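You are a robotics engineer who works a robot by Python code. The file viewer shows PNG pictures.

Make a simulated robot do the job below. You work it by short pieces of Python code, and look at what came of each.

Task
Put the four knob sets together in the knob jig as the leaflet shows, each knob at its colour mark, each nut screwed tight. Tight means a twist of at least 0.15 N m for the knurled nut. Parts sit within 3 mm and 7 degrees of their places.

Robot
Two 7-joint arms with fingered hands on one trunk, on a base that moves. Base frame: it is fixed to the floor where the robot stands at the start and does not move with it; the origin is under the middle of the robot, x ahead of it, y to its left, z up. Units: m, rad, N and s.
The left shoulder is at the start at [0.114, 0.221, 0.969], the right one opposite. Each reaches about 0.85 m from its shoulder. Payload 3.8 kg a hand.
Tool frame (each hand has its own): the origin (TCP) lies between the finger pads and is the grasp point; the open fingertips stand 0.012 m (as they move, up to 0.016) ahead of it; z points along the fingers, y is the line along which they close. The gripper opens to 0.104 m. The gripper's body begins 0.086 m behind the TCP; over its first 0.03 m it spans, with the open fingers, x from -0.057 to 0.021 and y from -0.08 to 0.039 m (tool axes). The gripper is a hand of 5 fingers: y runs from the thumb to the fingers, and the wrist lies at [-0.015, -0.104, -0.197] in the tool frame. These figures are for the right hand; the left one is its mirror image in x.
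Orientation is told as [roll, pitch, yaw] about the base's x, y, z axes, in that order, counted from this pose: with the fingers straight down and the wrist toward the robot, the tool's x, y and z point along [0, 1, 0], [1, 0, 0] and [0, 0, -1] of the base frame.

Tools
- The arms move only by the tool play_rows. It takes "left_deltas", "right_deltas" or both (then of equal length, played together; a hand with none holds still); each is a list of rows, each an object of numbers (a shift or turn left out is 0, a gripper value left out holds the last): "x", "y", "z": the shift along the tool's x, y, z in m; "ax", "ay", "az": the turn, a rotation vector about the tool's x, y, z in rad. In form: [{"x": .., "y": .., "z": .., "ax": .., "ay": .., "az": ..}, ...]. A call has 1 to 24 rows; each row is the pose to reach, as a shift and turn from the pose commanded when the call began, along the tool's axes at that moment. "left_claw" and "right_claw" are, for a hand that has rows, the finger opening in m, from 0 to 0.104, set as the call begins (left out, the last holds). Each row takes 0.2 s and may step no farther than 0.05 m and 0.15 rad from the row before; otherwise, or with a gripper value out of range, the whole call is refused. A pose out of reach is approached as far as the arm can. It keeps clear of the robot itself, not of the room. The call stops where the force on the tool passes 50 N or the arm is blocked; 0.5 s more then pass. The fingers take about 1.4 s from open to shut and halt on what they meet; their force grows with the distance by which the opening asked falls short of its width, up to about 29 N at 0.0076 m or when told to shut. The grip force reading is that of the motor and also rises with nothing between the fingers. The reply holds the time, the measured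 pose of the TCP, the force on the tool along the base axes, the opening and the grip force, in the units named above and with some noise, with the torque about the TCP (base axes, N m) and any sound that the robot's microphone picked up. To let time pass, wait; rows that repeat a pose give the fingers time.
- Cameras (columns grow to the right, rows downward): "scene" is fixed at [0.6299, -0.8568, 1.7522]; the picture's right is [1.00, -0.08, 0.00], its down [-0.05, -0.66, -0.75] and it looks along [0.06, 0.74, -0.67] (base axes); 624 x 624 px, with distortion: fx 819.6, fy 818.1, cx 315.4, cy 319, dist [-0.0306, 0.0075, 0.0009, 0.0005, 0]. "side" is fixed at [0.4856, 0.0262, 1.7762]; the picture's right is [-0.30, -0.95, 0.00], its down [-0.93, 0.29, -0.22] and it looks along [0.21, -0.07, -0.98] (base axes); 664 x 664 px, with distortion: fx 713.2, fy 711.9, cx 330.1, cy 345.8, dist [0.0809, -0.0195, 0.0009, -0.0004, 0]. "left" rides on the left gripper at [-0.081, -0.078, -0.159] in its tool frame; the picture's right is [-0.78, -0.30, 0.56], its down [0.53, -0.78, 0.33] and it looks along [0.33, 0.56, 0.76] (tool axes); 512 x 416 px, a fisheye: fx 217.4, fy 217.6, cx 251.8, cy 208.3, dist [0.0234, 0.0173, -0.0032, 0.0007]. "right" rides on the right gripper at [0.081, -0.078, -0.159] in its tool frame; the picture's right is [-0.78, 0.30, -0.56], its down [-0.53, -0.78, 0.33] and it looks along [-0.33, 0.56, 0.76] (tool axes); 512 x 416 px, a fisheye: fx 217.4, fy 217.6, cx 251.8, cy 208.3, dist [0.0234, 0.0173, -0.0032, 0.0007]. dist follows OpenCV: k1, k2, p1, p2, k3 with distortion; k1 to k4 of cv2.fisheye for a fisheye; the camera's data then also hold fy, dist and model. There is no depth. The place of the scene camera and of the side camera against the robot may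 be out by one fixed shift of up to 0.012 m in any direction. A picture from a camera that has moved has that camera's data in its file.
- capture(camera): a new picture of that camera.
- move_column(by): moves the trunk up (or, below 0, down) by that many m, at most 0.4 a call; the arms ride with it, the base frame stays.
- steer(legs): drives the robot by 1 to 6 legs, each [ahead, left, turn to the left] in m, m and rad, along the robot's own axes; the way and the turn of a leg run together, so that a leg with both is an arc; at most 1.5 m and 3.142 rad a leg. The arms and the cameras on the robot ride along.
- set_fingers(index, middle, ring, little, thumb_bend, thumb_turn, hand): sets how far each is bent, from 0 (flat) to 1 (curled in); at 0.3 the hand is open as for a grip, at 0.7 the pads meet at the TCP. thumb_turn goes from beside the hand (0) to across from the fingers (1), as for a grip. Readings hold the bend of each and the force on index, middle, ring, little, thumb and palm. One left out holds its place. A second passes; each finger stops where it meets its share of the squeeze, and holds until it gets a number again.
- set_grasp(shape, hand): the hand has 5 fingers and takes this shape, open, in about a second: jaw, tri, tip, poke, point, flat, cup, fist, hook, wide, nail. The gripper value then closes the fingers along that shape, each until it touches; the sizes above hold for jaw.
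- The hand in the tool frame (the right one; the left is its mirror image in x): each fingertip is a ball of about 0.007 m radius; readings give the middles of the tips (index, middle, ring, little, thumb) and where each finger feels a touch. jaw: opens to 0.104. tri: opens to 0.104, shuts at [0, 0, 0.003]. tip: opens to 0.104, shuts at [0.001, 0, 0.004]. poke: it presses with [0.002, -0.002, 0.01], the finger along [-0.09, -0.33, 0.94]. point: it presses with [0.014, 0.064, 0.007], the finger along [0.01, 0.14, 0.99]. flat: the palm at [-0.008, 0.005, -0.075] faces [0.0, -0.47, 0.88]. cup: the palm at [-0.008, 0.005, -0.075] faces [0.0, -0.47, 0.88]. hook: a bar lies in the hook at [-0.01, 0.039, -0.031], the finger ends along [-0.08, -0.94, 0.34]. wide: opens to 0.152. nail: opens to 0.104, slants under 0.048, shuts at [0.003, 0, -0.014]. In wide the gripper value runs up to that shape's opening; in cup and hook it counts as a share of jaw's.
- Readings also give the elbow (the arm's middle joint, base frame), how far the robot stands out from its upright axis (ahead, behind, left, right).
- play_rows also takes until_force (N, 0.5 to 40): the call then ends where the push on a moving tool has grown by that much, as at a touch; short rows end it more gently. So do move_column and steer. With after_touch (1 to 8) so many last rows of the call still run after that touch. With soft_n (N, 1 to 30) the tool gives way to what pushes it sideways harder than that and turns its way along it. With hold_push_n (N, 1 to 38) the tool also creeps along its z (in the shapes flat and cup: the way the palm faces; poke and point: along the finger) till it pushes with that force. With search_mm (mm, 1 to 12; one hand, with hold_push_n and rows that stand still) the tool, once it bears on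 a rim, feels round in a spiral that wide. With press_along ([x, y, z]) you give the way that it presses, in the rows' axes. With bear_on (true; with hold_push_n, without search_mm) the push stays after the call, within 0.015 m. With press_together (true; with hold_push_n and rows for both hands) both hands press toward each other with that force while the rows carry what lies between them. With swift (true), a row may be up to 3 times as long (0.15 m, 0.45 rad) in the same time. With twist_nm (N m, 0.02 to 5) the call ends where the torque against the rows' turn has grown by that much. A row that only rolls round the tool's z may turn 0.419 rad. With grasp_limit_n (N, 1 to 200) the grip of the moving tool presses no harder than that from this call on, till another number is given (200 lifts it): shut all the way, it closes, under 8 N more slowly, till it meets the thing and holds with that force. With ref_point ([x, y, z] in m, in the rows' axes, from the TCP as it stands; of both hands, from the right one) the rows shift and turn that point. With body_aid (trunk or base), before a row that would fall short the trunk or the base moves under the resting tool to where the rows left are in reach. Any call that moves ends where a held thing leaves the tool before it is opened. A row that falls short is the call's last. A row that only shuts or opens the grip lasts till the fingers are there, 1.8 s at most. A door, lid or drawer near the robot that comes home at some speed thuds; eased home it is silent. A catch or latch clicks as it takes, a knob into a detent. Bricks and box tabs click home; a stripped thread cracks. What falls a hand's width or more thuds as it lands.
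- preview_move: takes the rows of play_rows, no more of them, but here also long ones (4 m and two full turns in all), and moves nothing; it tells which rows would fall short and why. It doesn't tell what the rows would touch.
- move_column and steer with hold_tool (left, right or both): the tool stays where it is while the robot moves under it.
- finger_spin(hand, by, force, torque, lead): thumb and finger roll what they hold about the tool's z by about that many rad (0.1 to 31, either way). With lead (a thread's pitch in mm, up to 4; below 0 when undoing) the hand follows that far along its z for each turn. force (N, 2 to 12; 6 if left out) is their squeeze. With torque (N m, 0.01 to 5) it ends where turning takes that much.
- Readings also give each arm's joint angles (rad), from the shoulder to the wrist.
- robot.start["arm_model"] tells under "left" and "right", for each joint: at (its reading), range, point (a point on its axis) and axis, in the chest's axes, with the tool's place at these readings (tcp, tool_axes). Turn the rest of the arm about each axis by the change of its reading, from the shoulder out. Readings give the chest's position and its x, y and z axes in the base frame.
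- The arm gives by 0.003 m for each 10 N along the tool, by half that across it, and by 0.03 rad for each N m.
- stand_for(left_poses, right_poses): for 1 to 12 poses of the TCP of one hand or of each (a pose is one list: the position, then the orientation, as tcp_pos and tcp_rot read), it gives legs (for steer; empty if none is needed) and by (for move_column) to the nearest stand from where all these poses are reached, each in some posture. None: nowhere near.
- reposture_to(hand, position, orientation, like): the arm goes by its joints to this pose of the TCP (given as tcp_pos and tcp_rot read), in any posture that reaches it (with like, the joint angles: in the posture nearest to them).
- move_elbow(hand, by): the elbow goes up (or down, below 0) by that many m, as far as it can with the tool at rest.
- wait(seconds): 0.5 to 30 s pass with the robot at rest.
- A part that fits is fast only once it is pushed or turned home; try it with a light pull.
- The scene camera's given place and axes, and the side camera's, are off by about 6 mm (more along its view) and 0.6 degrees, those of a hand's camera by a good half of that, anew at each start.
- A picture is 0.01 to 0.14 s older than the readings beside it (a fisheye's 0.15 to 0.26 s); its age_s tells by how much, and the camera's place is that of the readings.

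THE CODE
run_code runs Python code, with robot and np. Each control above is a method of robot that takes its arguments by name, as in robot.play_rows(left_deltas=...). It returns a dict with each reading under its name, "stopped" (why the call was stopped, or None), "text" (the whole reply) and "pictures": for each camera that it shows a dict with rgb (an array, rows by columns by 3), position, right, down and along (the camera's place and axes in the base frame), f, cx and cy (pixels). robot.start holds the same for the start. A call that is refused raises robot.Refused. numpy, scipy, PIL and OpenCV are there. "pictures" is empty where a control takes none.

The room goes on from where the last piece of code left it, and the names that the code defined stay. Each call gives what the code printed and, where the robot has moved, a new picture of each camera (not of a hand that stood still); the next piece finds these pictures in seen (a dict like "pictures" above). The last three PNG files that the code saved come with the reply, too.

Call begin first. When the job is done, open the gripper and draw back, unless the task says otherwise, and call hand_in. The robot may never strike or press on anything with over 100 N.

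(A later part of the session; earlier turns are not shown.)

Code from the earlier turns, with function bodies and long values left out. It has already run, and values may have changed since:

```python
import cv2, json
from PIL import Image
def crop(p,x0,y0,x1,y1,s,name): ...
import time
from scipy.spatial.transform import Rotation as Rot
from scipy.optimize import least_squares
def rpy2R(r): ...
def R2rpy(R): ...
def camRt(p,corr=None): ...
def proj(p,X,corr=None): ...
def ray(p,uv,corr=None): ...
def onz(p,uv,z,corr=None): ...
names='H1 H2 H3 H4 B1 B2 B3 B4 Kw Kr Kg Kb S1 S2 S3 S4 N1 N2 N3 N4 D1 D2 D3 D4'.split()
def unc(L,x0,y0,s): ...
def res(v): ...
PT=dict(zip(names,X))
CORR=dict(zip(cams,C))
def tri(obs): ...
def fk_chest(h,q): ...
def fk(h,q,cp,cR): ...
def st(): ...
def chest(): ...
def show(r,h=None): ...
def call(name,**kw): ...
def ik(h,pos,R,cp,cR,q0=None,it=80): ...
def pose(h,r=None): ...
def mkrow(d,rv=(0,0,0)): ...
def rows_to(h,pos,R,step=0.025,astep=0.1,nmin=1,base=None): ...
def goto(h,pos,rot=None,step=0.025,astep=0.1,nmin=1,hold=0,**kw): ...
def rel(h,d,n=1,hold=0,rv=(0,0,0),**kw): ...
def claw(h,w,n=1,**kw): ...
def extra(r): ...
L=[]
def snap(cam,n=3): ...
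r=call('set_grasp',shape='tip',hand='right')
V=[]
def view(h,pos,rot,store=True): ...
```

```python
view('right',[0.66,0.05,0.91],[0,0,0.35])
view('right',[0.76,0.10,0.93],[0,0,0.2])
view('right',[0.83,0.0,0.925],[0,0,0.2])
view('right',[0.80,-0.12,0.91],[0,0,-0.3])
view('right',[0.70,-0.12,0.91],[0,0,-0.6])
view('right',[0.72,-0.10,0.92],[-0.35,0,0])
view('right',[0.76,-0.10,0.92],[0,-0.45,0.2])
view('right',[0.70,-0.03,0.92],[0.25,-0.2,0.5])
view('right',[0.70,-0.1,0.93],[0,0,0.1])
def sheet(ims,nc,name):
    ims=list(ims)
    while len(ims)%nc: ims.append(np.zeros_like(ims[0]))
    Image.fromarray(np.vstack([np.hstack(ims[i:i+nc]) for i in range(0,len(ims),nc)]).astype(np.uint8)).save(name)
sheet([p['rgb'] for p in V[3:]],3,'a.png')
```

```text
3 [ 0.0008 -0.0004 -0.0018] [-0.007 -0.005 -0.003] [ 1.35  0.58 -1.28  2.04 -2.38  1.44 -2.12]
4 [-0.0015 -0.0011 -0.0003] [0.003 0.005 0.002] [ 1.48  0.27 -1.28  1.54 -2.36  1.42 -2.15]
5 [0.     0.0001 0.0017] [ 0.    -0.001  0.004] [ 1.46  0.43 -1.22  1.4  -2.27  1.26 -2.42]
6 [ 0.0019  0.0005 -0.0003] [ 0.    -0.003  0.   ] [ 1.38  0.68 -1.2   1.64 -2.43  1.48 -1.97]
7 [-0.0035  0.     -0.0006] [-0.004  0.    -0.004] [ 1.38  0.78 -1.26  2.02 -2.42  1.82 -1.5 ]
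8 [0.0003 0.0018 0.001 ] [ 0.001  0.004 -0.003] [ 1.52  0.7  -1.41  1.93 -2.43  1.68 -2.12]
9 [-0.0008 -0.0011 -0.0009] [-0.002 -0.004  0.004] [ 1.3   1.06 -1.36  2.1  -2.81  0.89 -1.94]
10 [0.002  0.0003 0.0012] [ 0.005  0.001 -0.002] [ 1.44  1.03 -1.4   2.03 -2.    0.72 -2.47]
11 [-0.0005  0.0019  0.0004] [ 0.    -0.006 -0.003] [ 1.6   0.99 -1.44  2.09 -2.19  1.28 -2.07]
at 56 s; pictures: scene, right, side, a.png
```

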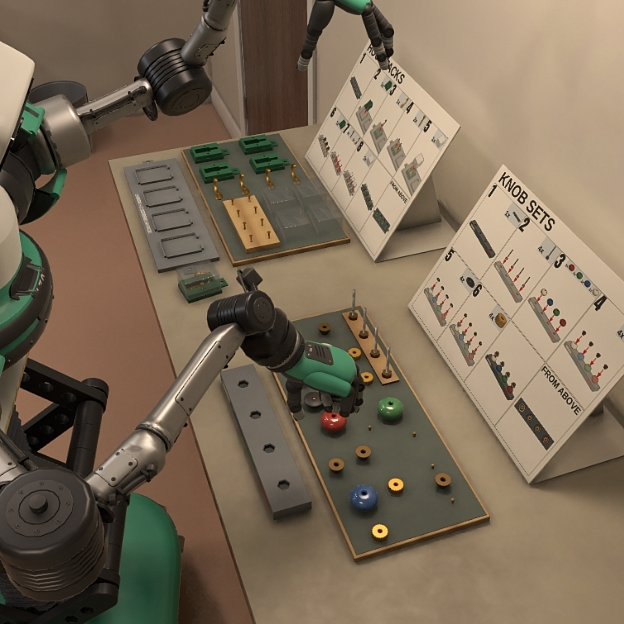

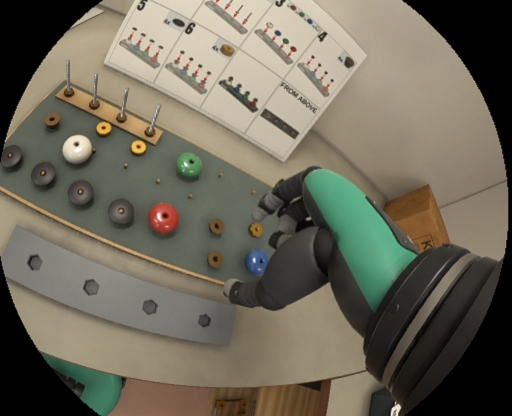

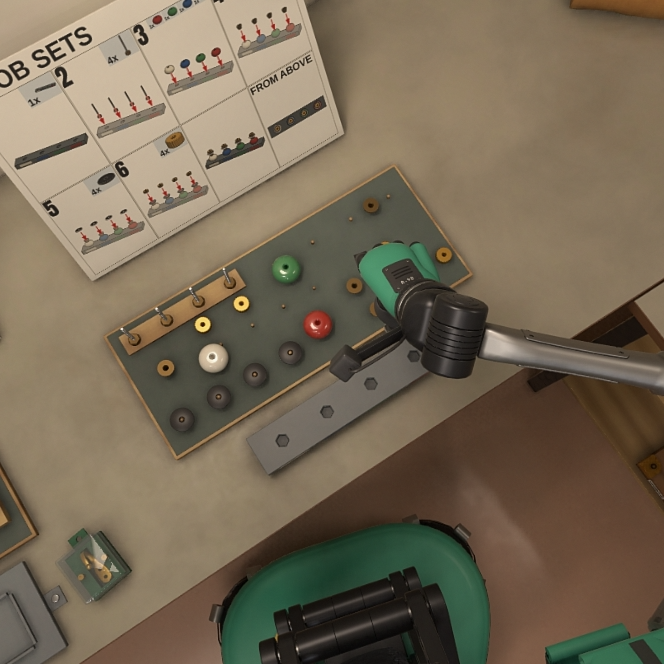

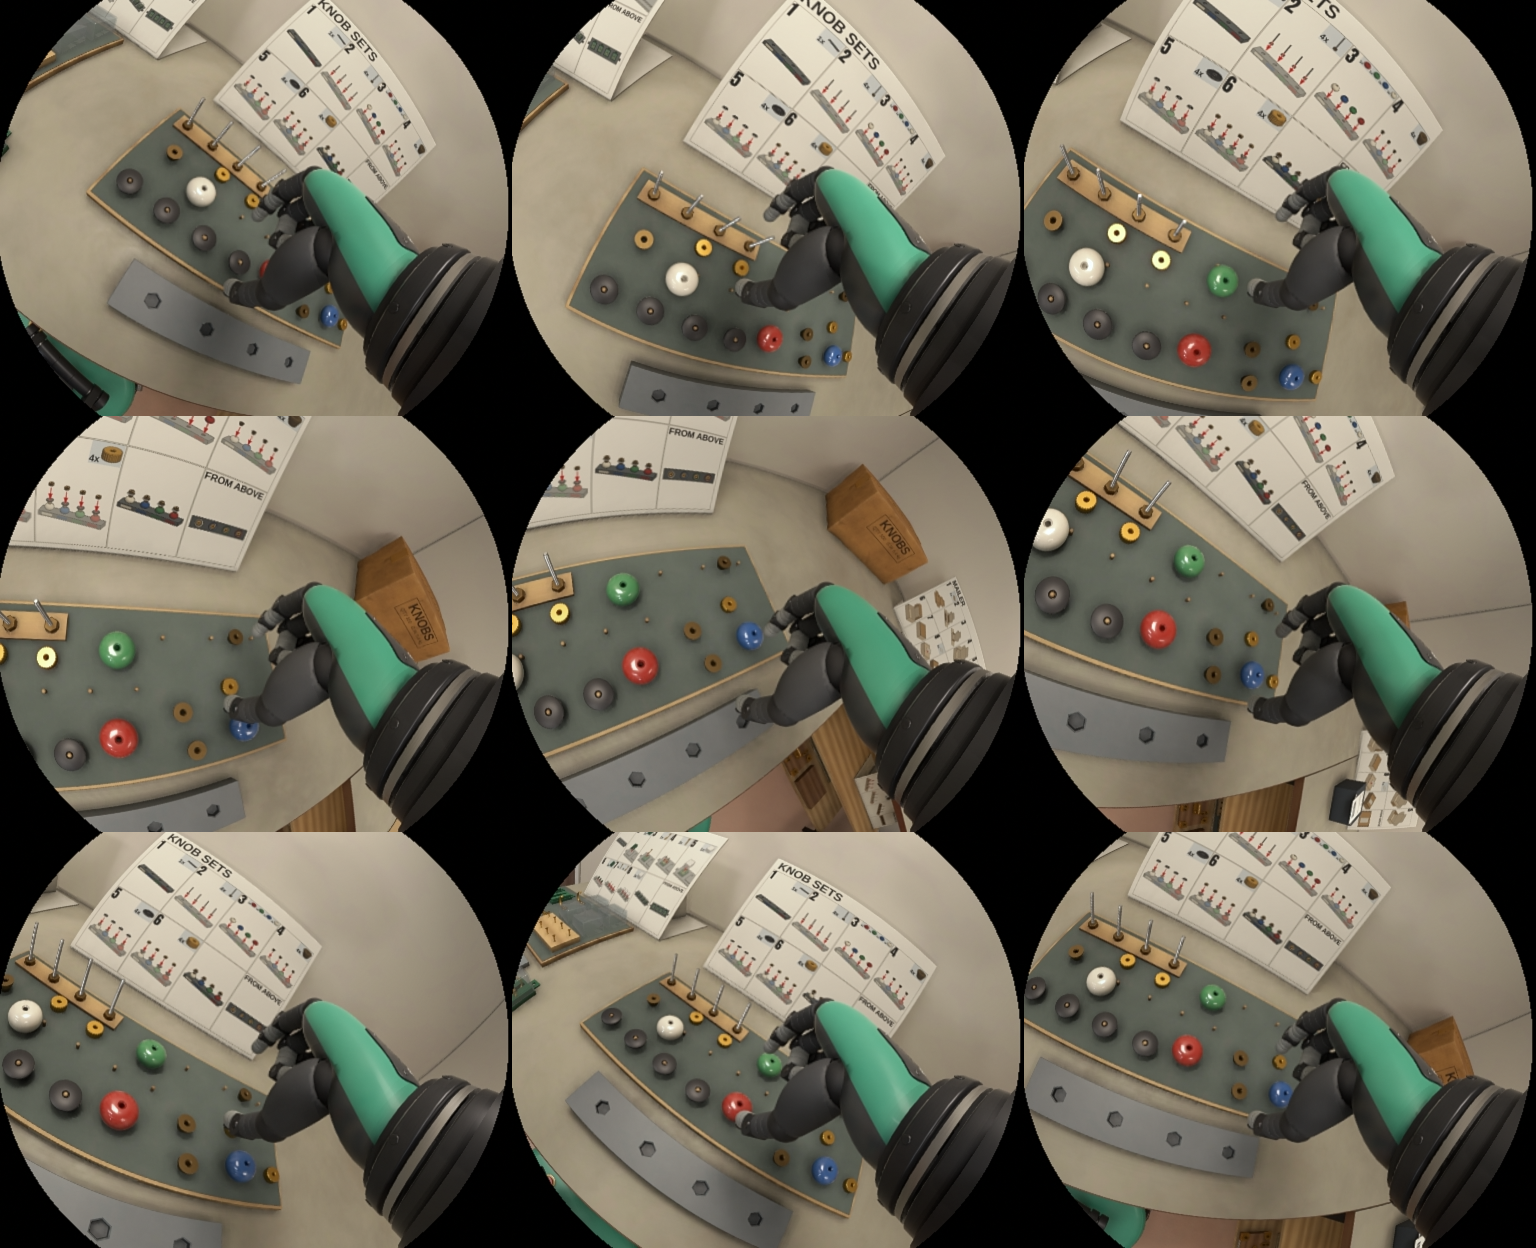

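```python
def sample(p,X,corr,interp=cv2.INTER_CUBIC):
    uv=proj(p,X,corr).astype(np.float32)
    im=p['f32'] if 'f32' in p else p['rgb'].astype(np.float32)
    return cv2.remap(im,uv[...,0],uv[...,1],interp)
def grid(c,half,res):
    n=int(round(half/res));a=np.arange(-n,n+1)*res
    # image up = +x, image right = -y
    gx,gy=np.meshgrid(-a,-a,indexing='ij')
    return np.stack([c[0]+gx,c[1]+gy,np.full_like(gx,c[2])],-1)
def ortho(p,c,half=0.02,res=0.0004,corr=None):
    return sample(p,grid(c,half,res),corr)
hm=np.zeros((416,512),np.uint8)
cv2.fillPoly(hm,[np.array([(245,212),(275,175),(320,160),(380,195),(420,240),(512,250),(512,416),(380,416),(355,330),(325,295),(270,315),(218,302),(218,272),(255,270),(262,240)])],1)
yy,xx=np.mgrid[:416,:512];hm[np.hypot(xx-251.8,yy-208.3)>243]=1;hm[:4]=1;hm[-4:]=1
def visible(p,X,corr,m=hm,rad=0.008):
    uv=proj(p,X+np.array([[0,0,0],[rad,0,0],[-rad,0,0],[0,rad,0],[0,-rad,0]]),corr)
    for u,v in uv:
        if not(0<=u<511 and 0<=v<415) or m[int(v),int(u)]: return False
    return True
FN=[n for n in names if n[0]!='B']
ims=[]
for p in V:
    for n in FN:
        im=np.clip(ortho(p,PT[n],0.014,0.0004,CORR['right']),0,255)
        if not visible(p,PT[n],CORR['right']): im*=0.15
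        ims.append(im)
sheet(ims,len(FN),'a.png')
```

```text
at 56 s; pictures: a.png
```

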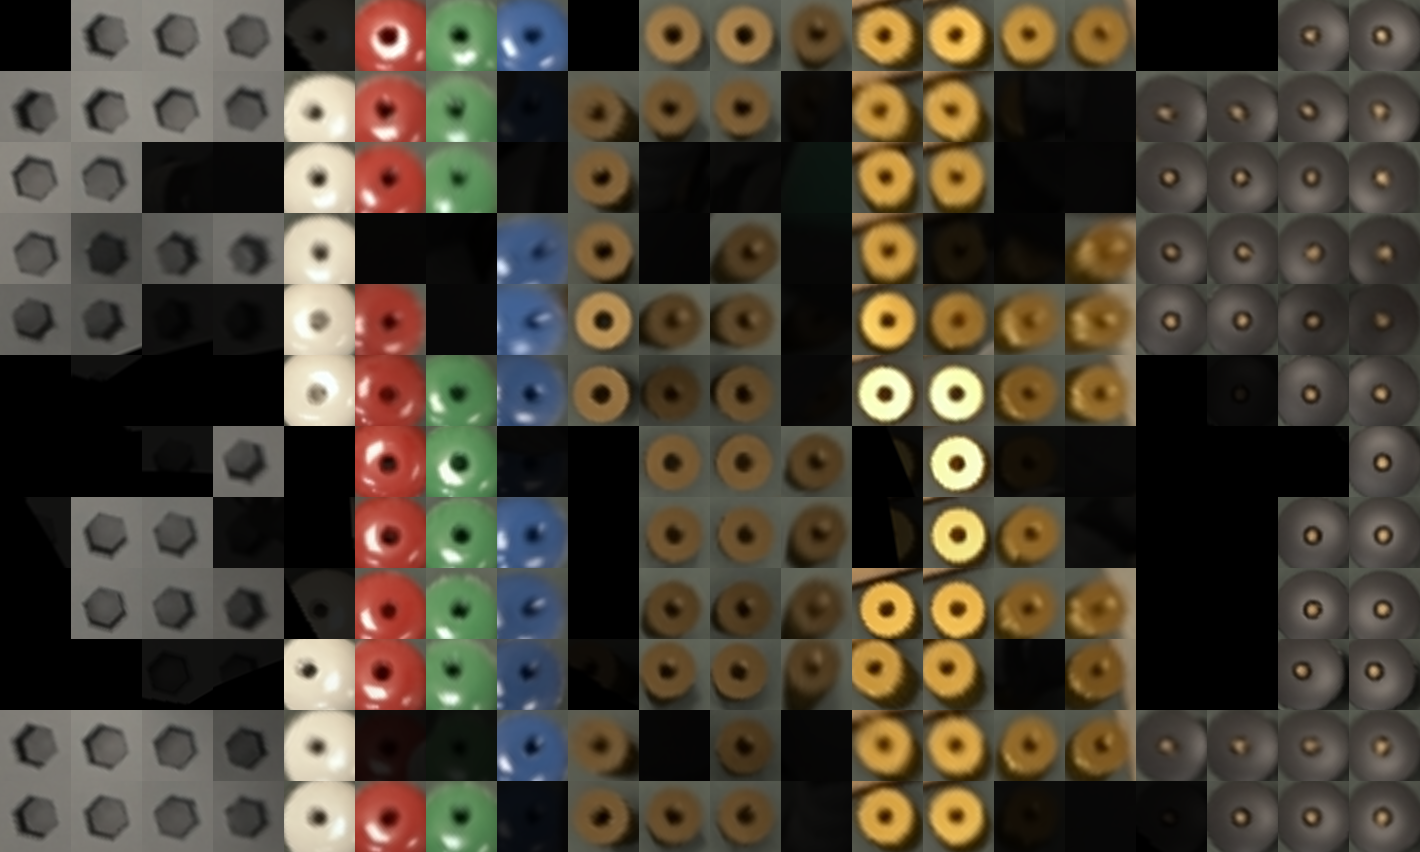

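```python
from scipy.ndimage import map_coordinates, gaussian_filter
from scipy.optimize import minimize
def lin(im): return im
def patchfun(ch,c,half,res):
    n=(ch.shape[0]-1)/2
    def f(x,y): return map_coordinates(ch,[n-(x-c[0])/res,n-(y-c[1])/res],order=1,mode='nearest')
    return f
def hexpts(af,ang,m=7):
    a=ang+np.arange(6)*np.pi/3;nrm=np.c_[np.cos(a),np.sin(a)];tan=np.c_[-np.sin(a),np.cos(a)]
    s=np.linspace(-.36,.36,m)*af/np.sqrt(3)
    pts=(nrm[:,None]*af/2+tan[:,None]*s[None,:,None]).reshape(-1,2)
    return pts,np.repeat(nrm,m,0)
def circpts(r,m=40):
    a=np.arange(m)*2*np.pi/m;n=np.c_[np.cos(a),np.sin(a)];return n*r,n
def edge_score(f,c,pts,nrm,dl=0.0006):
    a=c+pts+nrm*dl;b=c+pts-nrm*dl
    g=f(a[:,0],a[:,1])-f(b[:,0],b[:,1])
    return np.mean(np.sign(g)*np.sqrt(np.abs(g)+1)-np.sign(g))
def fit_shape(ch,c,half,res,shape,par0,sgn=1,srch=0.003,free=True):
    f=patchfun(ch,c,half,res)
    def sc(v):
        par=v[2:] if free else par0
        pts,nrm=hexpts(par[0]*1e-3,par[1]/10) if shape=='hex' else circpts(par[0]*1e-3)
        return -sgn*edge_score(f,c[:2]+v[:2]*1e-3,pts,nrm)
    g=np.arange(-srch,srch+1e-6,0.0006)*1e3
    best=min((sc(np.r_[a,b,par0]),a,b) for a in g for b in g)
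    v0=np.r_[best[1],best[2],par0] if free else np.r_[best[1],best[2]]
    s=minimize(sc,v0,method='Nelder-Mead',options=dict(xatol=.01,fatol=1e-3,initial_simplex=np.vstack([v0,v0+0.4*np.eye(len(v0))])))
    return np.r_[c[:2]+s.x[:2]*1e-3,c[2]],s.x[2:],-s.fun
def detect(p,n,c,corr,srch=0.004):
    half,res=0.018,0.0003
    im=ortho(p,c,half,res,corr);gray=im.mean(2)
    k=n[0]
    if k=='H': return fit_shape(gray,c,half,res,'hex',[16.5,2.69],1,srch)
    if k=='K': return fit_shape(im.max(2),c,half,res,'c',[3.2],1,srch)
    if k=='S': return fit_shape(im[...,0]*1.0-im[...,2]*.6,c,half,res,'c',[10.5],-1,srch)
    if k=='N': return fit_shape(im[...,0]*1.0-im[...,2]*.3,c,half,res,'c',[10.5],-1,srch)
    if k=='D': return fit_shape(im[...,0],c,half,res,'c',[1.8],-1,srch)
t0=time.time();OBS=[]
for i,p in enumerate(V):
    R,t=camRt(p)
    for n in FN:
        d=PT[n]-t;ang=np.arccos(-d[2]/np.linalg.norm(d))
        if visible(p,PT[n],CORR['right']) and ang<0.75:
            X,par,s=detect(p,n,PT[n],CORR['right']);OBS.append((i,n,proj(p,X,CORR['right']),par,s))
print(time.time()-t0,len(OBS))
for n in FN:
    a=np.array([np.r_[o[3],o[4]] for o in OBS if o[1]==n]);print(n,len(a),np.median(a,0) if len(a) else '',a.std(0) if len(a) else '')
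def BA(V,OBS,PT,c0,sig_pose=(0.0003,0.001)):
    ns=sorted({o[1] for o in OBS});nv=len(V)
    by={i:[o for o in OBS if o[0]==i] for i in range(nv)}
    def un(v): return v[:6],v[6:6+6*nv].reshape(nv,6),v[6+6*nv:].reshape(-1,3)
    def res(v):
        c,e,X=un(v);r=[c/([.004]*3+[.007]*3),(e/([sig_pose[0]]*3+[sig_pose[1]]*3)).ravel()]
        for i in range(nv):
            if by[i]: r.append(((proj(V[i],X[[ns.index(o[1]) for o in by[i]]],c+e[i])-np.array([o[2] for o in by[i]]))/0.25).ravel())
        r.append(((X-np.array([PT[n] for n in ns]))/0.02).ravel())
        return np.concatenate(r)
    s=least_squares(res,np.r_[c0,np.zeros(6*nv),np.array([PT[n] for n in ns]).ravel()],loss='soft_l1',x_scale=0.001)
    c,e,X=un(s.x);rr=s.fun[6+6*nv:-3*len(ns)]*0.25
    print('rms px',np.sqrt(np.mean(rr**2)),'median',np.median(np.abs(rr)))
    cov=np.linalg.inv(s.jac.T@s.jac);print('c',c,'sd',np.sqrt(np.diag(cov))[:6])
    return c,e,dict(zip(ns,X))
c,e,X=BA(V,OBS,PT,CORR['right'])
print(e*1e3)
for n in X: print(n,X[n],(X[n]-PT[n])*1e3)
```

```text
8.055371522903442 127
H1 6 [16.1097  2.2743  4.6719] [0.5484 4.1761 0.2676]
H2 9 [16.1048  3.7402  4.5059] [0.4678 3.412  0.6224]
H3 7 [16.2507  3.0068  4.4612] [0.4782 3.3973 0.3832]
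H4 6 [15.5689  7.6479  4.2359] [0.3869 3.8442 0.3439]
Kw 6 [2.8237 6.7976] [0.4955 0.6137]
Kr 10 [3.1309 5.8641] [0.3658 0.9232]
Kg 6 [2.8828 5.8025] [0.2806 0.7142]
Kb 3 [2.5955 4.6641] [0.1793 0.2485]
S1 5 [10.9776  3.6408] [0.0847 0.8639]
S2 8 [10.7671  2.755 ] [0.2986 0.6527]
S3 9 [10.8397  3.1001] [0.1982 0.6616]
S4 2 [9.9843 2.0192] [0.1429 0.0089]
N1 6 [10.6731  6.6871] [0.0544 0.9292]
N2 8 [10.6305  6.9818] [0.1226 1.0922]
N3 4 [10.7393  3.9036] [0.1139 0.502 ]
N4 1 [10.6652  4.1637] [0. 0.]
D1 3 [1.8494 7.332 ] [0.0817 0.5327]
D2 5 [1.7055 7.0303] [0.0205 0.5433]
D3 11 [1.802  7.1576] [0.1751 0.8822]
D4 12 [1.9019 7.4417] [0.1328 1.1775]
rms px 0.11890768326097574 median 0.07010421351209573
c [ 0.0028  0.0003  0.0038 -0.0049  0.0038 -0.0018] sd [0.0009 0.0007 0.0008 0.0019 0.0019 0.0016]
[[-0.3449  0.1821  0.1466 -0.4341 -0.3628 -0.4312]
 [ 0.1577  0.0185  0.2388 -0.9934  1.3334  3.915 ]
 [ 0.1088  0.174  -0.2964 -0.2521 -0.0917 -0.2139]
 [-0.05   -0.3279  0.678   3.2855  0.0242  0.4114]
 [-0.1955  0.1079 -0.2609 -0.3759 -0.6582 -0.2474]
 [ 0.1138  0.0141  0.1118  0.2937  0.3828 -0.2032]
 [ 0.1129  0.0508 -0.2379 -0.6191  0.009  -0.0372]
 [-0.1293 -0.1054 -0.029   0.5134 -0.4539 -0.0004]
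 [ 0.4571 -0.7098  0.2033  2.5146  2.1505 -0.039 ]
 [ 0.4222  1.9767 -0.022  -0.3686  0.2947 -2.0863]
 [-0.1874 -0.1744 -0.265   0.0813 -0.4545  0.7452]
 [-0.3218 -0.0379 -0.0069 -0.2206 -0.5818  0.0399]]
D1 [0.6469 0.1806 0.8259] [-1.8807 -0.1203  3.0052]
D2 [0.6615 0.1267 0.826 ] [-1.6171  0.0468  2.4985]
D3 [0.6759 0.0728 0.8263] [-1.8604  0.4658  2.6221]
D4 [0.6905 0.0189 0.8263] [-1.585   0.8734  1.7515]
H1 [0.5809 0.0623 0.82  ] [-1.4247  0.0647 -0.0674]
H2 [ 0.5995 -0.005   0.8204] [-1.4947  0.1567 -0.2277]
H3 [ 0.6181 -0.0723  0.8206] [-1.2737  0.3112 -0.5796]
H4 [ 0.6366 -0.1395  0.8211] [-1.3492  0.3168 -0.2845]
Kb [ 0.7459 -0.1728  0.8353] [-1.072   0.2058  0.0297]
Kg [ 0.805  -0.0094  0.8358] [-1.4958  0.7947  0.1111]
Kr [ 0.7168 -0.0276  0.836 ] [-2.0076  0.8393  1.2022]
Kw [0.7144 0.1195 0.8348] [-1.4973  0.2042  0.5566]
N1 [0.7644 0.1212 0.8223] [-2.0529  0.0574  2.3232]
N2 [0.7773 0.063  0.8222] [-1.8708  0.4114  1.7304]
N3 [ 0.7934 -0.1511  0.8218] [-1.2926  0.4295  0.7709]
N4 [ 0.7614 -0.2262  0.821 ] [-0.827   0.0447 -0.3506]
S1 [0.7198 0.1833 0.8263] [-2.054  -0.2155  2.5159]
S2 [ 0.7541 -0.0923  0.8268] [-1.2968  0.7009  1.3401]
S3 [ 0.7131 -0.1128  0.8271] [-1.2523  0.4716  1.5685]
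S4 [ 0.8602 -0.151   0.8246] [-0.9617 -0.0914 -0.4767]
at 56 s; pictures: none, as the robot has not moved
```

```python
CR=c.copy();PT0=dict(PT);MAP=dict(X)
for i,p in enumerate(V): p['corr']=CR+e[i]
for n in names:
    PT[n]=X[n] if n in X else PT0[n]+[-.0018,0.0002,0.002]
def persp(p,target,half=0.03,npx=400,corr=None,up=(0,0,1)):
    corr=p.get('corr') if corr is None else corr
    R,t=camRt(p,corr);d=np.array(target)-t;d/=np.linalg.norm(d)
    rt=np.cross(d,up);rt/=np.linalg.norm(rt);u=np.cross(rt,d)
    a=np.linspace(-half,half,npx);gx,gy=np.meshgrid(a,-a)
    return np.clip(sample(p,np.array(target)+gx[...,None]*rt+gy[...,None]*u,corr),0,255)
ims=[]
for i in (4,5,8):
    for n in ('B1','B2','B3','B4'):
        ims.append(np.clip(ortho(V[i],np.r_[PT[n][:2],0.82],0.02,0.00012,V[i]['corr']),0,255))
sheet(ims,4,'a.png')
crop(V[6],20,0,260,150,6,'b.png');crop(V[5],120,0,420,170,5,'c.png')
```

```text
at 56 s; pictures: a.png, b.png, c.png
```

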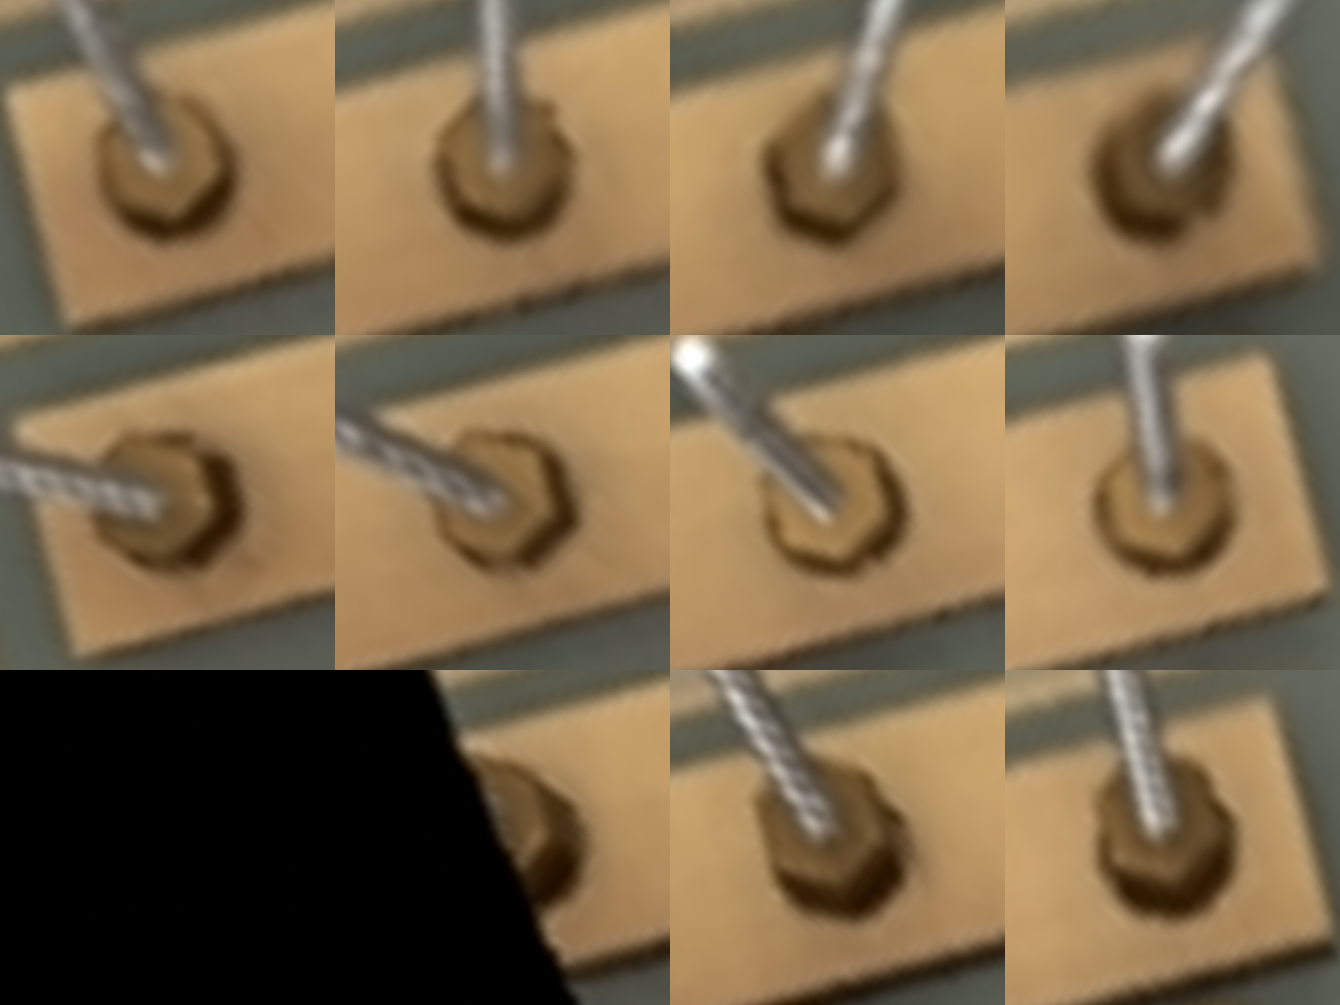

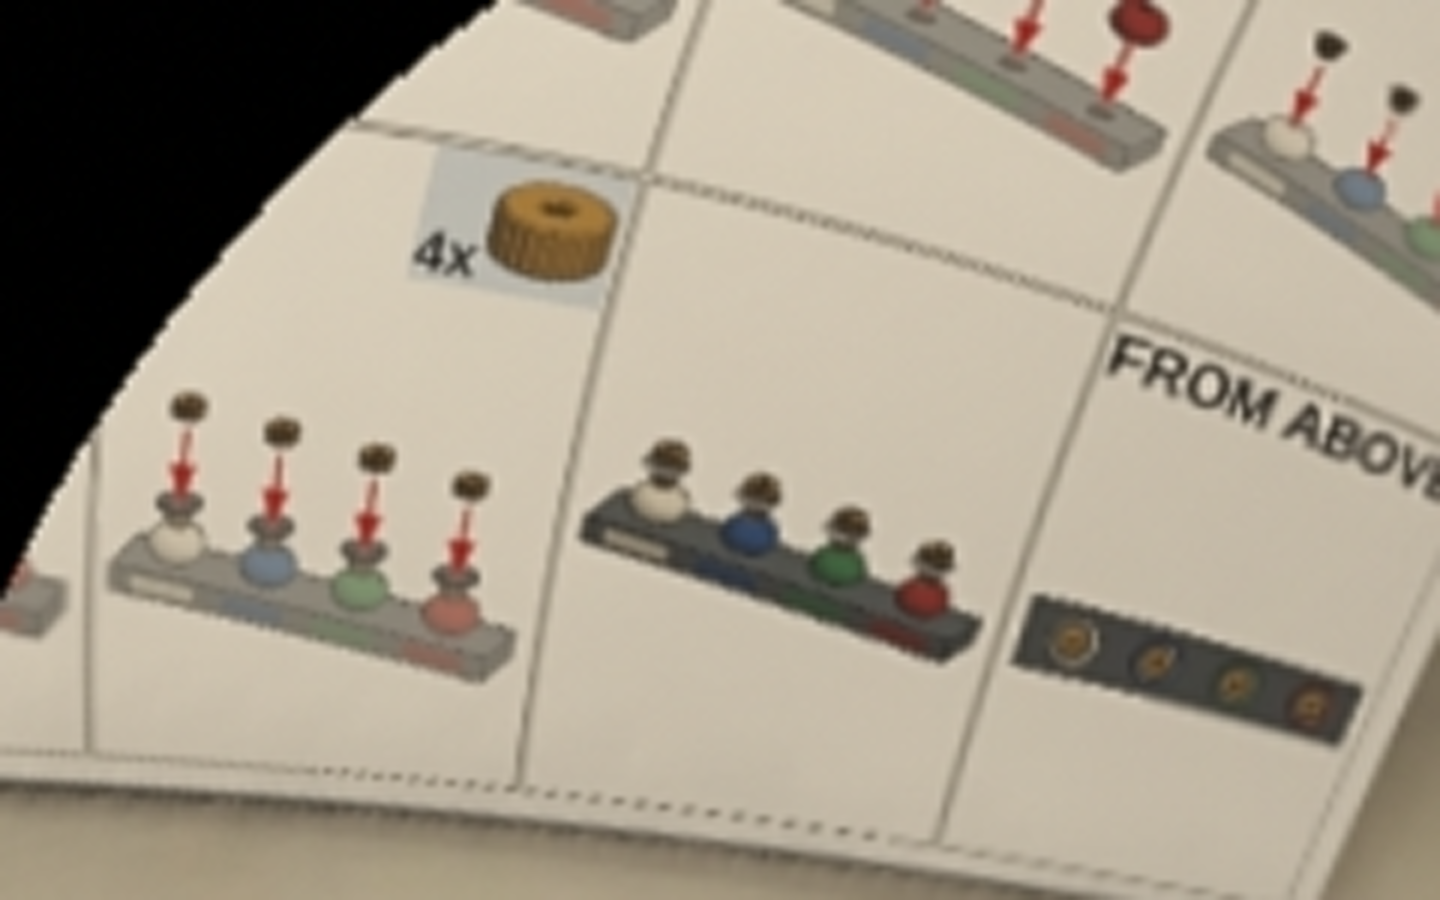

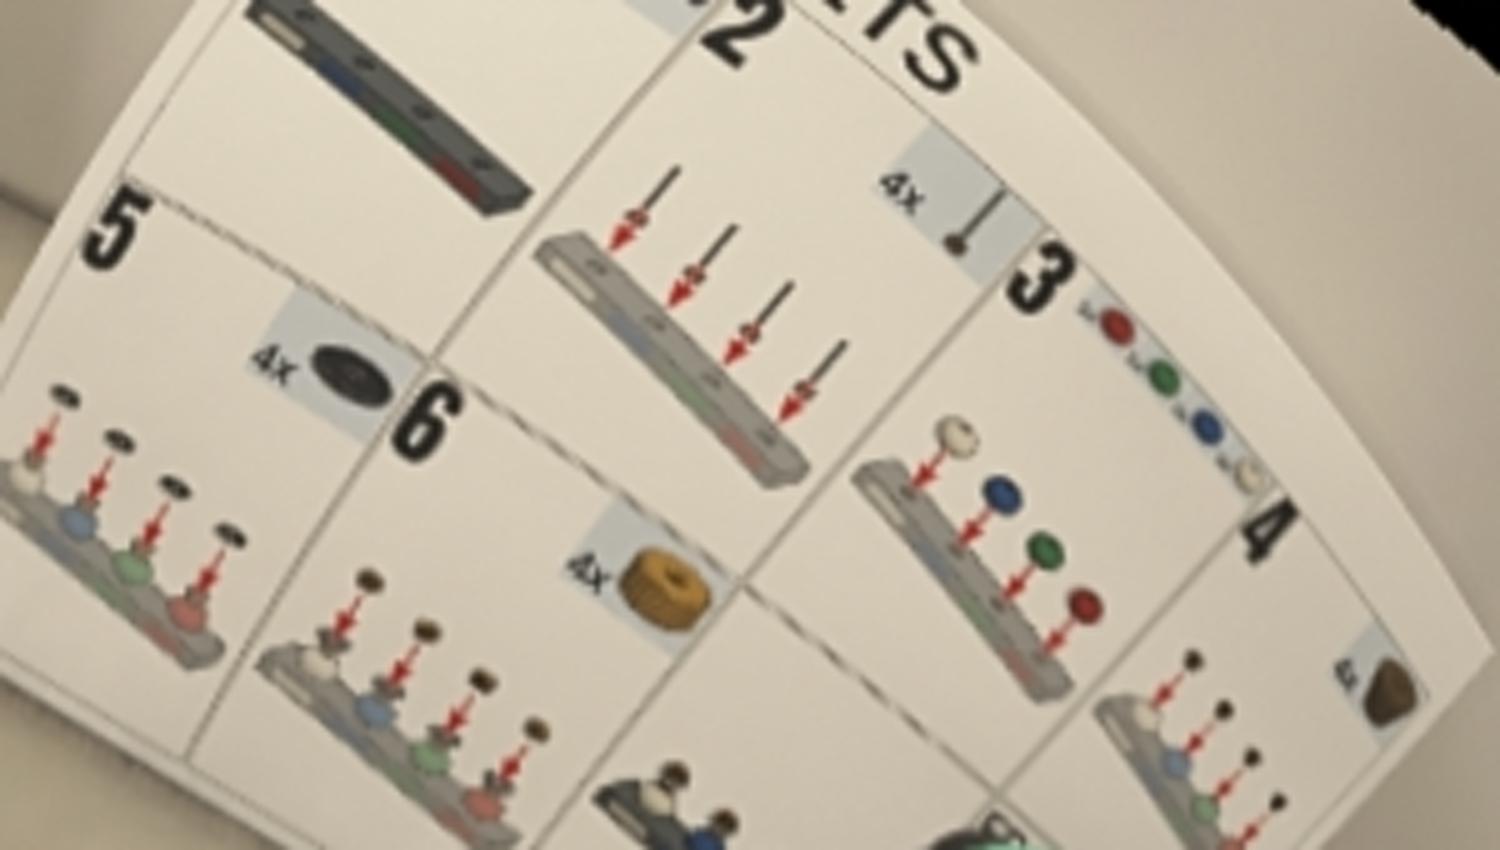

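```python
def detect(p,n,c,corr,srch=0.004):
    half,res=0.018,0.0003
    im=ortho(p,c,half,res,corr);gray=im.mean(2)
    k=n[0]
    if k=='H': return fit_shape(gray,c,half,res,'hex',[16.,7.92],1,srch)
    if k=='K': return fit_shape(im.max(2),c,half,res,'c',[3.1],1,srch)
    if k=='S': return fit_shape(im[...,0]*1.0-im[...,2]*.6,c,half,res,'c',[10.8],-1,srch)
    if k=='N': return fit_shape(im[...,0]*1.0-im[...,2]*.3,c,half,res,'c',[10.7],-1,srch)
    if k=='D': return fit_shape(im[...,0],c,half,res,'c',[1.8],-1,srch)
OBS=[o for o in OBS if o[1][0]!='H']
for i,p in enumerate(V):
    R,t=camRt(p)
    for n in FN[:4]:
        d=PT[n]-t;ang=np.arccos(-d[2]/np.linalg.norm(d))
        if visible(p,PT[n],p['corr']) and ang<0.75:
            X,par,s=detect(p,n,PT[n],p['corr'],0.002);OBS.append((i,n,proj(p,X,p['corr']),par,s))
for n in FN[:4]:
    a=np.array([np.r_[o[3],o[4]] for o in OBS if o[1]==n]);print(n,len(a),np.median(a,0),a.std(0))
CR,e,X=BA(V,OBS,PT,CR,(0.0006,0.002))
for i,p in enumerate(V): p['corr']=CR+e[i]
PT.update(X)
for n in X: print(n,X[n])
def vplane(p,c,z0,z1,half=0.012,res=0.0002,corr=None):
    corr=p.get('corr') if corr is None else corr
    R,t=camRt(p,corr);d=np.r_[np.array(c[:2])-t[:2],0];d/=np.linalg.norm(d);rt=np.cross(d,[0,0,1])
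    a=np.arange(-int(round(half/res)),int(round(half/res))+1)*res;zs=np.arange(z1,z0,-res)
    G=np.r_[c[:2],0]+a[None,:,None]*rt+zs[:,None,None]*np.array([0,0,1.])
    return np.clip(sample(p,G,corr),0,255),rt,a,zs
ims=[]
for n in ('B1','B2','B3','B4'):
    for i in (1,2,3,4,9,10,11):
        im,rt,a,zs=vplane(V[i],PT[n],0.80,0.89,0.02,0.00022)
        im[::10,len(a)//2]=[255,0,0]
        for z in (0.82,0.88): im[np.argmin(abs(zs-z)),::4]=[0,0,255]
        ims.append(im)
sheet(ims[:14],7,'a.png');sheet(ims[14:],7,'b.png')
```

```text
H1 6 [15.8915  7.9524  4.8142] [0.4345 0.1584 0.3178]
H2 9 [15.8631  7.9015  5.0356] [0.5474 0.2131 0.5643]
H3 7 [16.294   7.9015  4.7198] [0.4117 0.1414 0.5012]
H4 6 [15.6273  7.9161  4.3901] [0.4038 0.134  0.2918]
rms px 0.1068849563676403 median 0.06137030784348951
c [ 0.0031  0.0002  0.0033 -0.0043  0.0036 -0.0016] sd [0.0012 0.001  0.0012 0.0026 0.0026 0.0024]
D1 [0.6467 0.1806 0.8267]
D2 [0.6614 0.1267 0.8267]
D3 [0.6758 0.0729 0.8268]
D4 [0.6905 0.0189 0.8268]
H1 [0.5809 0.0624 0.8205]
H2 [ 0.5995 -0.0049  0.821 ]
H3 [ 0.6181 -0.0723  0.8212]
H4 [ 0.6365 -0.1395  0.8216]
Kb [ 0.746  -0.1728  0.8357]
Kg [ 0.805  -0.0093  0.8362]
Kr [ 0.7168 -0.0276  0.8364]
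Kw [0.7143 0.1196 0.8354]
N1 [0.7644 0.1213 0.8228]
N2 [0.7773 0.0631 0.8227]
N3 [ 0.7934 -0.151   0.8222]
N4 [ 0.7616 -0.2262  0.821 ]
S1 [0.7197 0.1834 0.827 ]
S2 [ 0.7541 -0.0923  0.8272]
S3 [ 0.7131 -0.1128  0.8275]
S4 [ 0.8602 -0.1509  0.8251]
at 56 s; pictures: a.png, b.png
```

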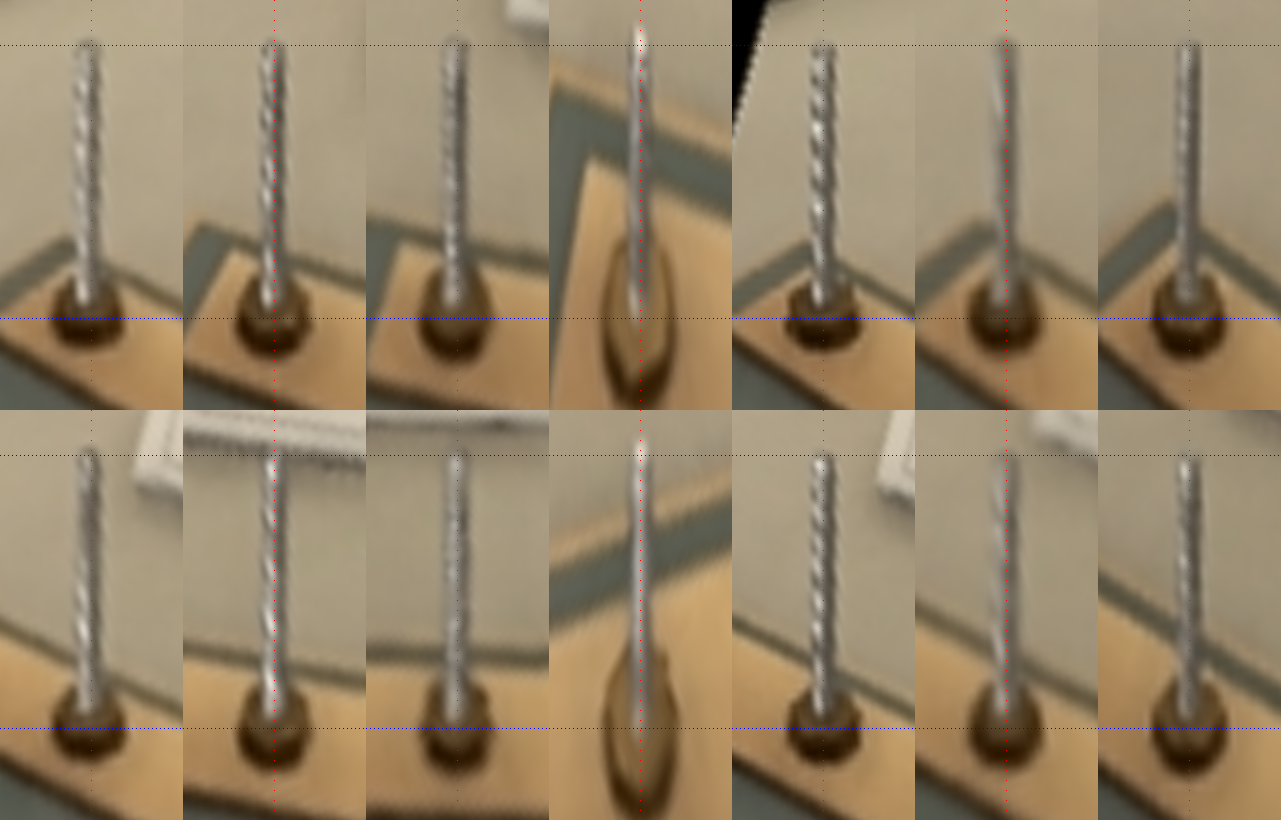

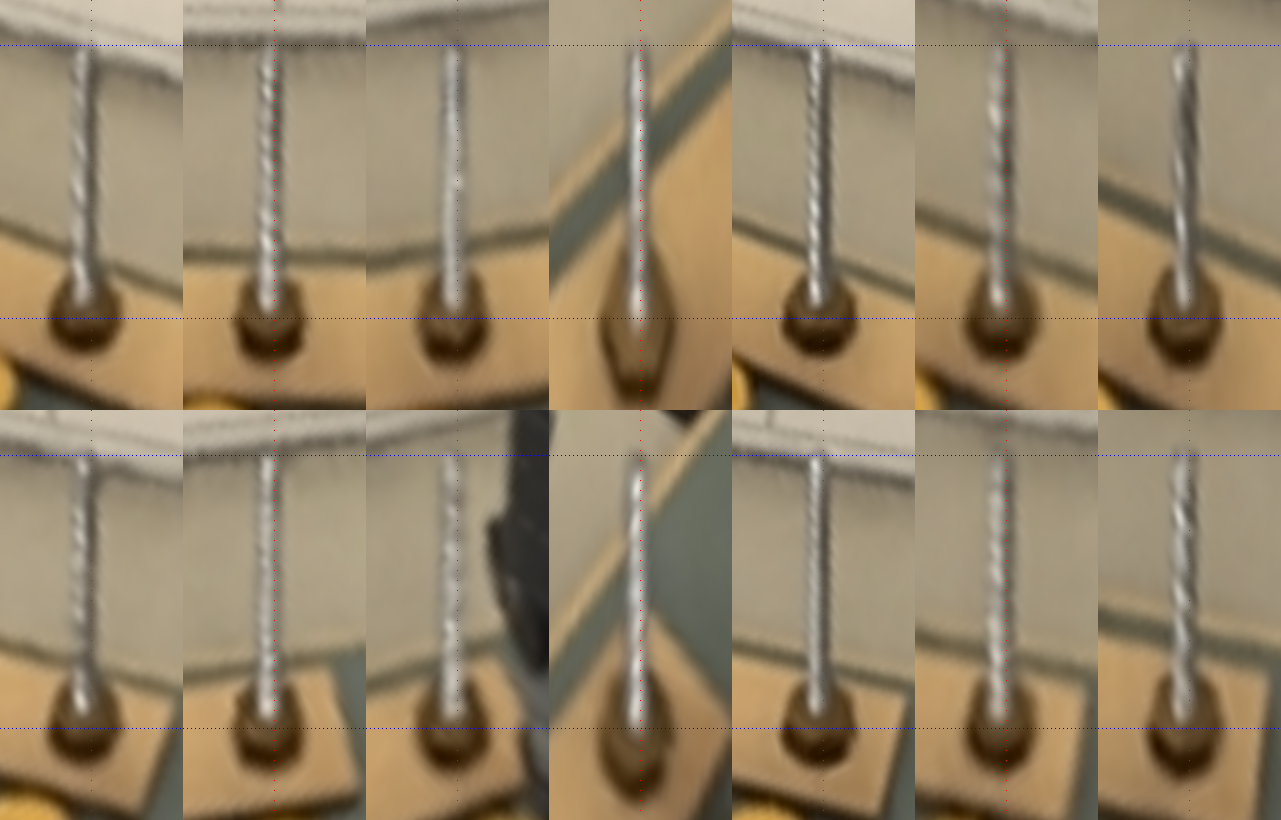

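```python
def shank_off(p,c,z0,z1,corr=None,srch=0.003,show=False,rad=0.0025):
    im,rt,a,zs=vplane(p,c,z0,z1,0.012,0.0002,corr)
    pr=np.median(im,0)  # lateral colour profile
    best=[]
    g=np.linalg.norm(np.gradient(gaussian_filter(pr,(1,0)),axis=0),axis=1)
    sat=(pr[:,0]-pr[:,2])/(pr.mean(1)+10)
    gs=np.gradient(gaussian_filter(sat,1.5))
    os_=np.arange(-srch,srch,0.00005)
    sc=np.interp(os_+rad,a,gs)-np.interp(os_-rad,a,gs)
    return os_[sc.argmax()],rt,sc.max()
for n in ('B1','B2','B3','B4'):
    A=[];b=[]
    for i,p in enumerate(V):
        if visible(p,np.r_[PT[n][:2],0.87],p['corr']) and visible(p,np.r_[PT[n][:2],0.83],p['corr']):
            o,rt,s=shank_off(p,PT[n],0.835,0.872);A.append(rt[:2]);b.append(o)
    A=np.array(A);b=np.array(b);d=np.linalg.lstsq(A,b,rcond=None)[0]
    print(n,d*1e3,(A@d-b)*1e3);PT[n]=np.r_[PT[n][:2]+d,0.879];print(PT[n])
print([np.linalg.norm(PT['B%d'%i]-PT['B%d'%(i+1)]) for i in (1,2,3)],[np.linalg.norm(PT['H%d'%i]-PT['H%d'%(i+1)]) for i in (1,2,3)])
AVAIL=set(FN)
def localize(p,c0=None,verbose=True,mask=None,sig=(0.001,0.003)):
    base=CR if p['cam']=='right' else CL
    corr=base.copy() if c0 is None else c0
    m=mask if mask is not None else (hm if p['cam']=='right' else hml)
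    R,t=camRt(p);Xs=[];U=[];used=[]
    for n in sorted(AVAIL):
        d=PT[n]-t;ang=np.arccos(-d[2]/np.linalg.norm(d))
        if visible(p,PT[n],corr,m) and ang<0.85:
            X,par,s=detect(p,n,PT[n],corr,0.0036)
            if s>2.0: Xs.append(PT[n]);U.append(proj(p,X,corr));used.append(n)
    Xs=np.array(Xs);U=np.array(U)
    def res(e): return np.r_[((proj(p,Xs,base+e)-U)/0.15).ravel(),e/([sig[0]]*3+[sig[1]]*3)]
    s=least_squares(res,np.zeros(6),loss='cauchy',f_scale=2,x_scale=.001)
    rr=s.fun[:-6].reshape(-1,2)*.15
    p['corr']=base+s.x
    if verbose: print('loc',len(used),'e',np.round(s.x*1e3,2),'med px %.2f'%np.median(np.linalg.norm(rr,axis=1)),'bad',[u for u,x in zip(used,rr) if np.linalg.norm(x)>0.6])
    return p
# camera pose in the tool frame
def tool_in_cam(p):
    R,t=camRt(p);tp,tR=p['tcp'];return tR.T@R,tR.T@(t-tp)
Rtc=[tool_in_cam(p) for p in V];print(np.mean([a[1] for a in Rtc],0),np.std([a[1] for a in Rtc],0));print(np.mean([a[0] for a in Rtc],0),np.std([a[0] for a in Rtc],0))
def vis_tcp(p):
    base=CR if p['cam']=='right' else CL
    R0_,t0_=camRt(p,base);R1,t1=camRt(p,p['corr']);D=R1@R0_.T;tp,tR=p['tcp']
    return D@(tp-t0_)+t1,D@tR
for p in V:
    a,b=vis_tcp(p);print(np.round((a-p['tcp'][0])*1e3,2),np.round(Rot.from_matrix(b@p['tcp'][1].T).as_rotvec()*1e3,1))
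```

```text
B1 [-1.0699  1.4233] [ 0.8206  0.5197  0.5368 -1.657  -1.0496  0.41    0.2308]
[0.7709 0.2157 0.879 ]
B2 [-1.1528  0.9647] [ 0.9969 -0.0906  0.6389 -1.1241 -1.7439 -0.0027  0.398   0.5971]
[0.7839 0.1675 0.879 ]
B3 [-2.008   0.9936] [-0.3242  0.91    0.7777 -0.4599 -0.2149 -1.603   0.0255  0.6163  0.6696 -0.5332]
[0.7966 0.1187 0.879 ]
B4 [-0.749   1.6743] [ 0.2286  1.1931  0.1647 -0.851  -0.8524 -1.1187  0.0938  0.8797  0.0705  0.0679]
[0.8105 0.0708 0.879 ]
[np.float64(0.049940447807086286), np.float64(0.05046087721133672), np.float64(0.04985315309060773)] [np.float64(0.06984498936306711), np.float64(0.06983252975292756), np.float64(0.06969500689737247)]
[ 0.0814 -0.0789 -0.1575] [0.0009 0.0014 0.0009]
[[-0.7762 -0.5349 -0.3338]
 [ 0.2961 -0.7767  0.5559]
 [-0.5566  0.3326  0.7613]] [[0.0007 0.001  0.0009]
 [0.0013 0.0008 0.0012]
 [0.0009 0.0013 0.0009]]
[-0.28  0.1  -0.62] [-0.1  0.7  0.1]
[ 0.08 -0.44 -0.24] [ 1.3 -0.6 -5.2]
[-0.46 -0.11  0.37] [-0.   0.5 -0. ]
[ 1.01  0.66 -0.41] [ 2.1 -2.1  1.5]
[-0.54  0.25  0.07] [-0.1  0.7  0.6]
[ 0.17 -0.11  0.07] [-0.1 -0.6  0.4]
[-0.28 -0.04  0.32] [ 0.1  0.8 -0.6]
[ 0.2   0.18 -0.14] [ 0.4 -0.5  0.6]
[ 1.32 -0.06  0.79] [-1.4 -2.5  1.9]
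[-0.66 -1.68 -0.77] [-2.5  0.7  0.6]
[-0.33  0.42  0.28] [ 0.9  0.6 -0.4]
[-0.22  0.35 -0.22] [ 0.1  1.1 -0.3]
at 56 s; pictures: none, as the robot has not moved
```

```python
for a in Rtc: print(a[1])
for i in range(4):
    r=call('wait',seconds=0.5);p=robot.capture(camera='right')['pictures']['right'];p['tcp']=pose('right')
    print(r['time_s'],r['right_tcp_pos'],r['right_tcp_rot'],p['position'],p['along'],tool_in_cam(p)[1],r['right_joint angles'],r['chest position'],r['robot x, y, heading'])
r=rel('right',[0,0.03,0],n=2);print(r['time_s'],r['right_tcp_pos'],r['right_tcp_rot'],list(r['pictures']))
for i in range(5):
    r=call('wait',seconds=0.5);p=robot.capture(camera='right')['pictures']['right'];p['tcp']=pose('right')
    print(r['time_s'],r['right_tcp_pos'],r['right_tcp_rot'],p['position'],p['along'],tool_in_cam(p)[1],r['right_joint angles'],r['chest position'],r['robot x, y, heading'])
```

```text
[ 0.0819 -0.0783 -0.1584]
[ 0.0818 -0.0805 -0.1594]
[ 0.0813 -0.077  -0.1566]
[ 0.0816 -0.0804 -0.1573]
[ 0.082  -0.0784 -0.1569]
[ 0.0814 -0.0801 -0.1569]
[ 0.0816 -0.0801 -0.1566]
[ 0.0816 -0.0784 -0.1589]
[ 0.0805 -0.0794 -0.1566]
[ 0.0828 -0.0757 -0.1576]
[ 0.0812 -0.0798 -0.1571]
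[ 0.0791 -0.0792 -0.1576]
56.5 [0.6994, -0.0981, 0.9304] [0.0, -0.006, 0.097] [ 0.6121 -0.027   1.0875] [ 0.5912 -0.2771 -0.7574] [ 0.0792 -0.0791 -0.1576] [1.595, 0.99, -1.442, 2.093, -2.187, 1.278, -2.075] [0.1959, 0.0479, 1.1383] [0.1809, 0.0508, -0.005]
57.0 [0.6994, -0.0981, 0.9304] [0.0, -0.006, 0.097] [ 0.6121 -0.0271  1.0875] [ 0.5911 -0.2772 -0.7575] [ 0.0791 -0.0791 -0.1576] [1.595, 0.99, -1.442, 2.093, -2.187, 1.278, -2.075] [0.1959, 0.0479, 1.1383] [0.1809, 0.0508, -0.005]
57.5 [0.6994, -0.0981, 0.9304] [0.0, -0.006, 0.097] [ 0.6121 -0.0271  1.0875] [ 0.5911 -0.2772 -0.7575] [ 0.0791 -0.0791 -0.1576] [1.595, 0.99, -1.442, 2.093, -2.187, 1.278, -2.075] [0.1959, 0.0479, 1.1383] [0.1809, 0.0508, -0.005]
58.1 [0.6994, -0.0981, 0.9304] [0.0, -0.006, 0.097] [ 0.6121 -0.0271  1.0875] [ 0.5911 -0.2772 -0.7575] [ 0.0791 -0.0791 -0.1576] [1.595, 0.99, -1.442, 2.093, -2.187, 1.278, -2.075] [0.1959, 0.0479, 1.1383] [0.1809, 0.0508, -0.005]
58.9 [0.6997, -0.0705, 0.9313] [0.0, -0.004, 0.096] []
59.4 [0.6999, -0.0706, 0.9311] [-0.001, -0.008, 0.098] [0.6131 0.0026 1.0879] [ 0.5902 -0.2778 -0.7579] [ 0.0812 -0.078  -0.1575] [1.599, 0.895, -1.445, 2.07, -2.211, 1.323, -2.018] [0.1959, 0.0479, 1.1382] [0.1809, 0.0508, -0.005]
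59.9 [0.6999, -0.0707, 0.9311] [-0.001, -0.008, 0.098] [0.6131 0.0025 1.0879] [ 0.5901 -0.2779 -0.758 ] [ 0.0812 -0.078  -0.1575] [1.599, 0.895, -1.445, 2.07, -2.211, 1.323, -2.018] [0.1959, 0.0479, 1.1383] [0.1809, 0.0508, -0.005]
60.4 [0.6999, -0.0708, 0.9311] [-0.001, -0.008, 0.098] [0.6131 0.0025 1.0879] [ 0.5901 -0.278  -0.7579] [ 0.0813 -0.078  -0.1575] [1.599, 0.895, -1.445, 2.07, -2.211, 1.323, -2.018] [0.1959, 0.0479, 1.1383] [0.1809, 0.0508, -0.005]
60.9 [0.6999, -0.0708, 0.9311] [-0.001, -0.008, 0.098] [0.6131 0.0025 1.0879] [ 0.5901 -0.278  -0.7579] [ 0.0813 -0.078  -0.1575] [1.599, 0.895, -1.445, 2.07, -2.211, 1.323, -2.018] [0.1959, 0.0479, 1.1383] [0.1809, 0.0508, -0.005]
61.4 [0.6999, -0.0707, 0.9311] [-0.001, -0.008, 0.098] [0.6131 0.0025 1.0879] [ 0.5901 -0.2779 -0.758 ] [ 0.0812 -0.078  -0.1575] [1.599, 0.895, -1.445, 2.07, -2.211, 1.323, -2.018] [0.1959, 0.0479, 1.1383] [0.1809, 0.0508, -0.005]
at 61 s; pictures: scene, right, side
```

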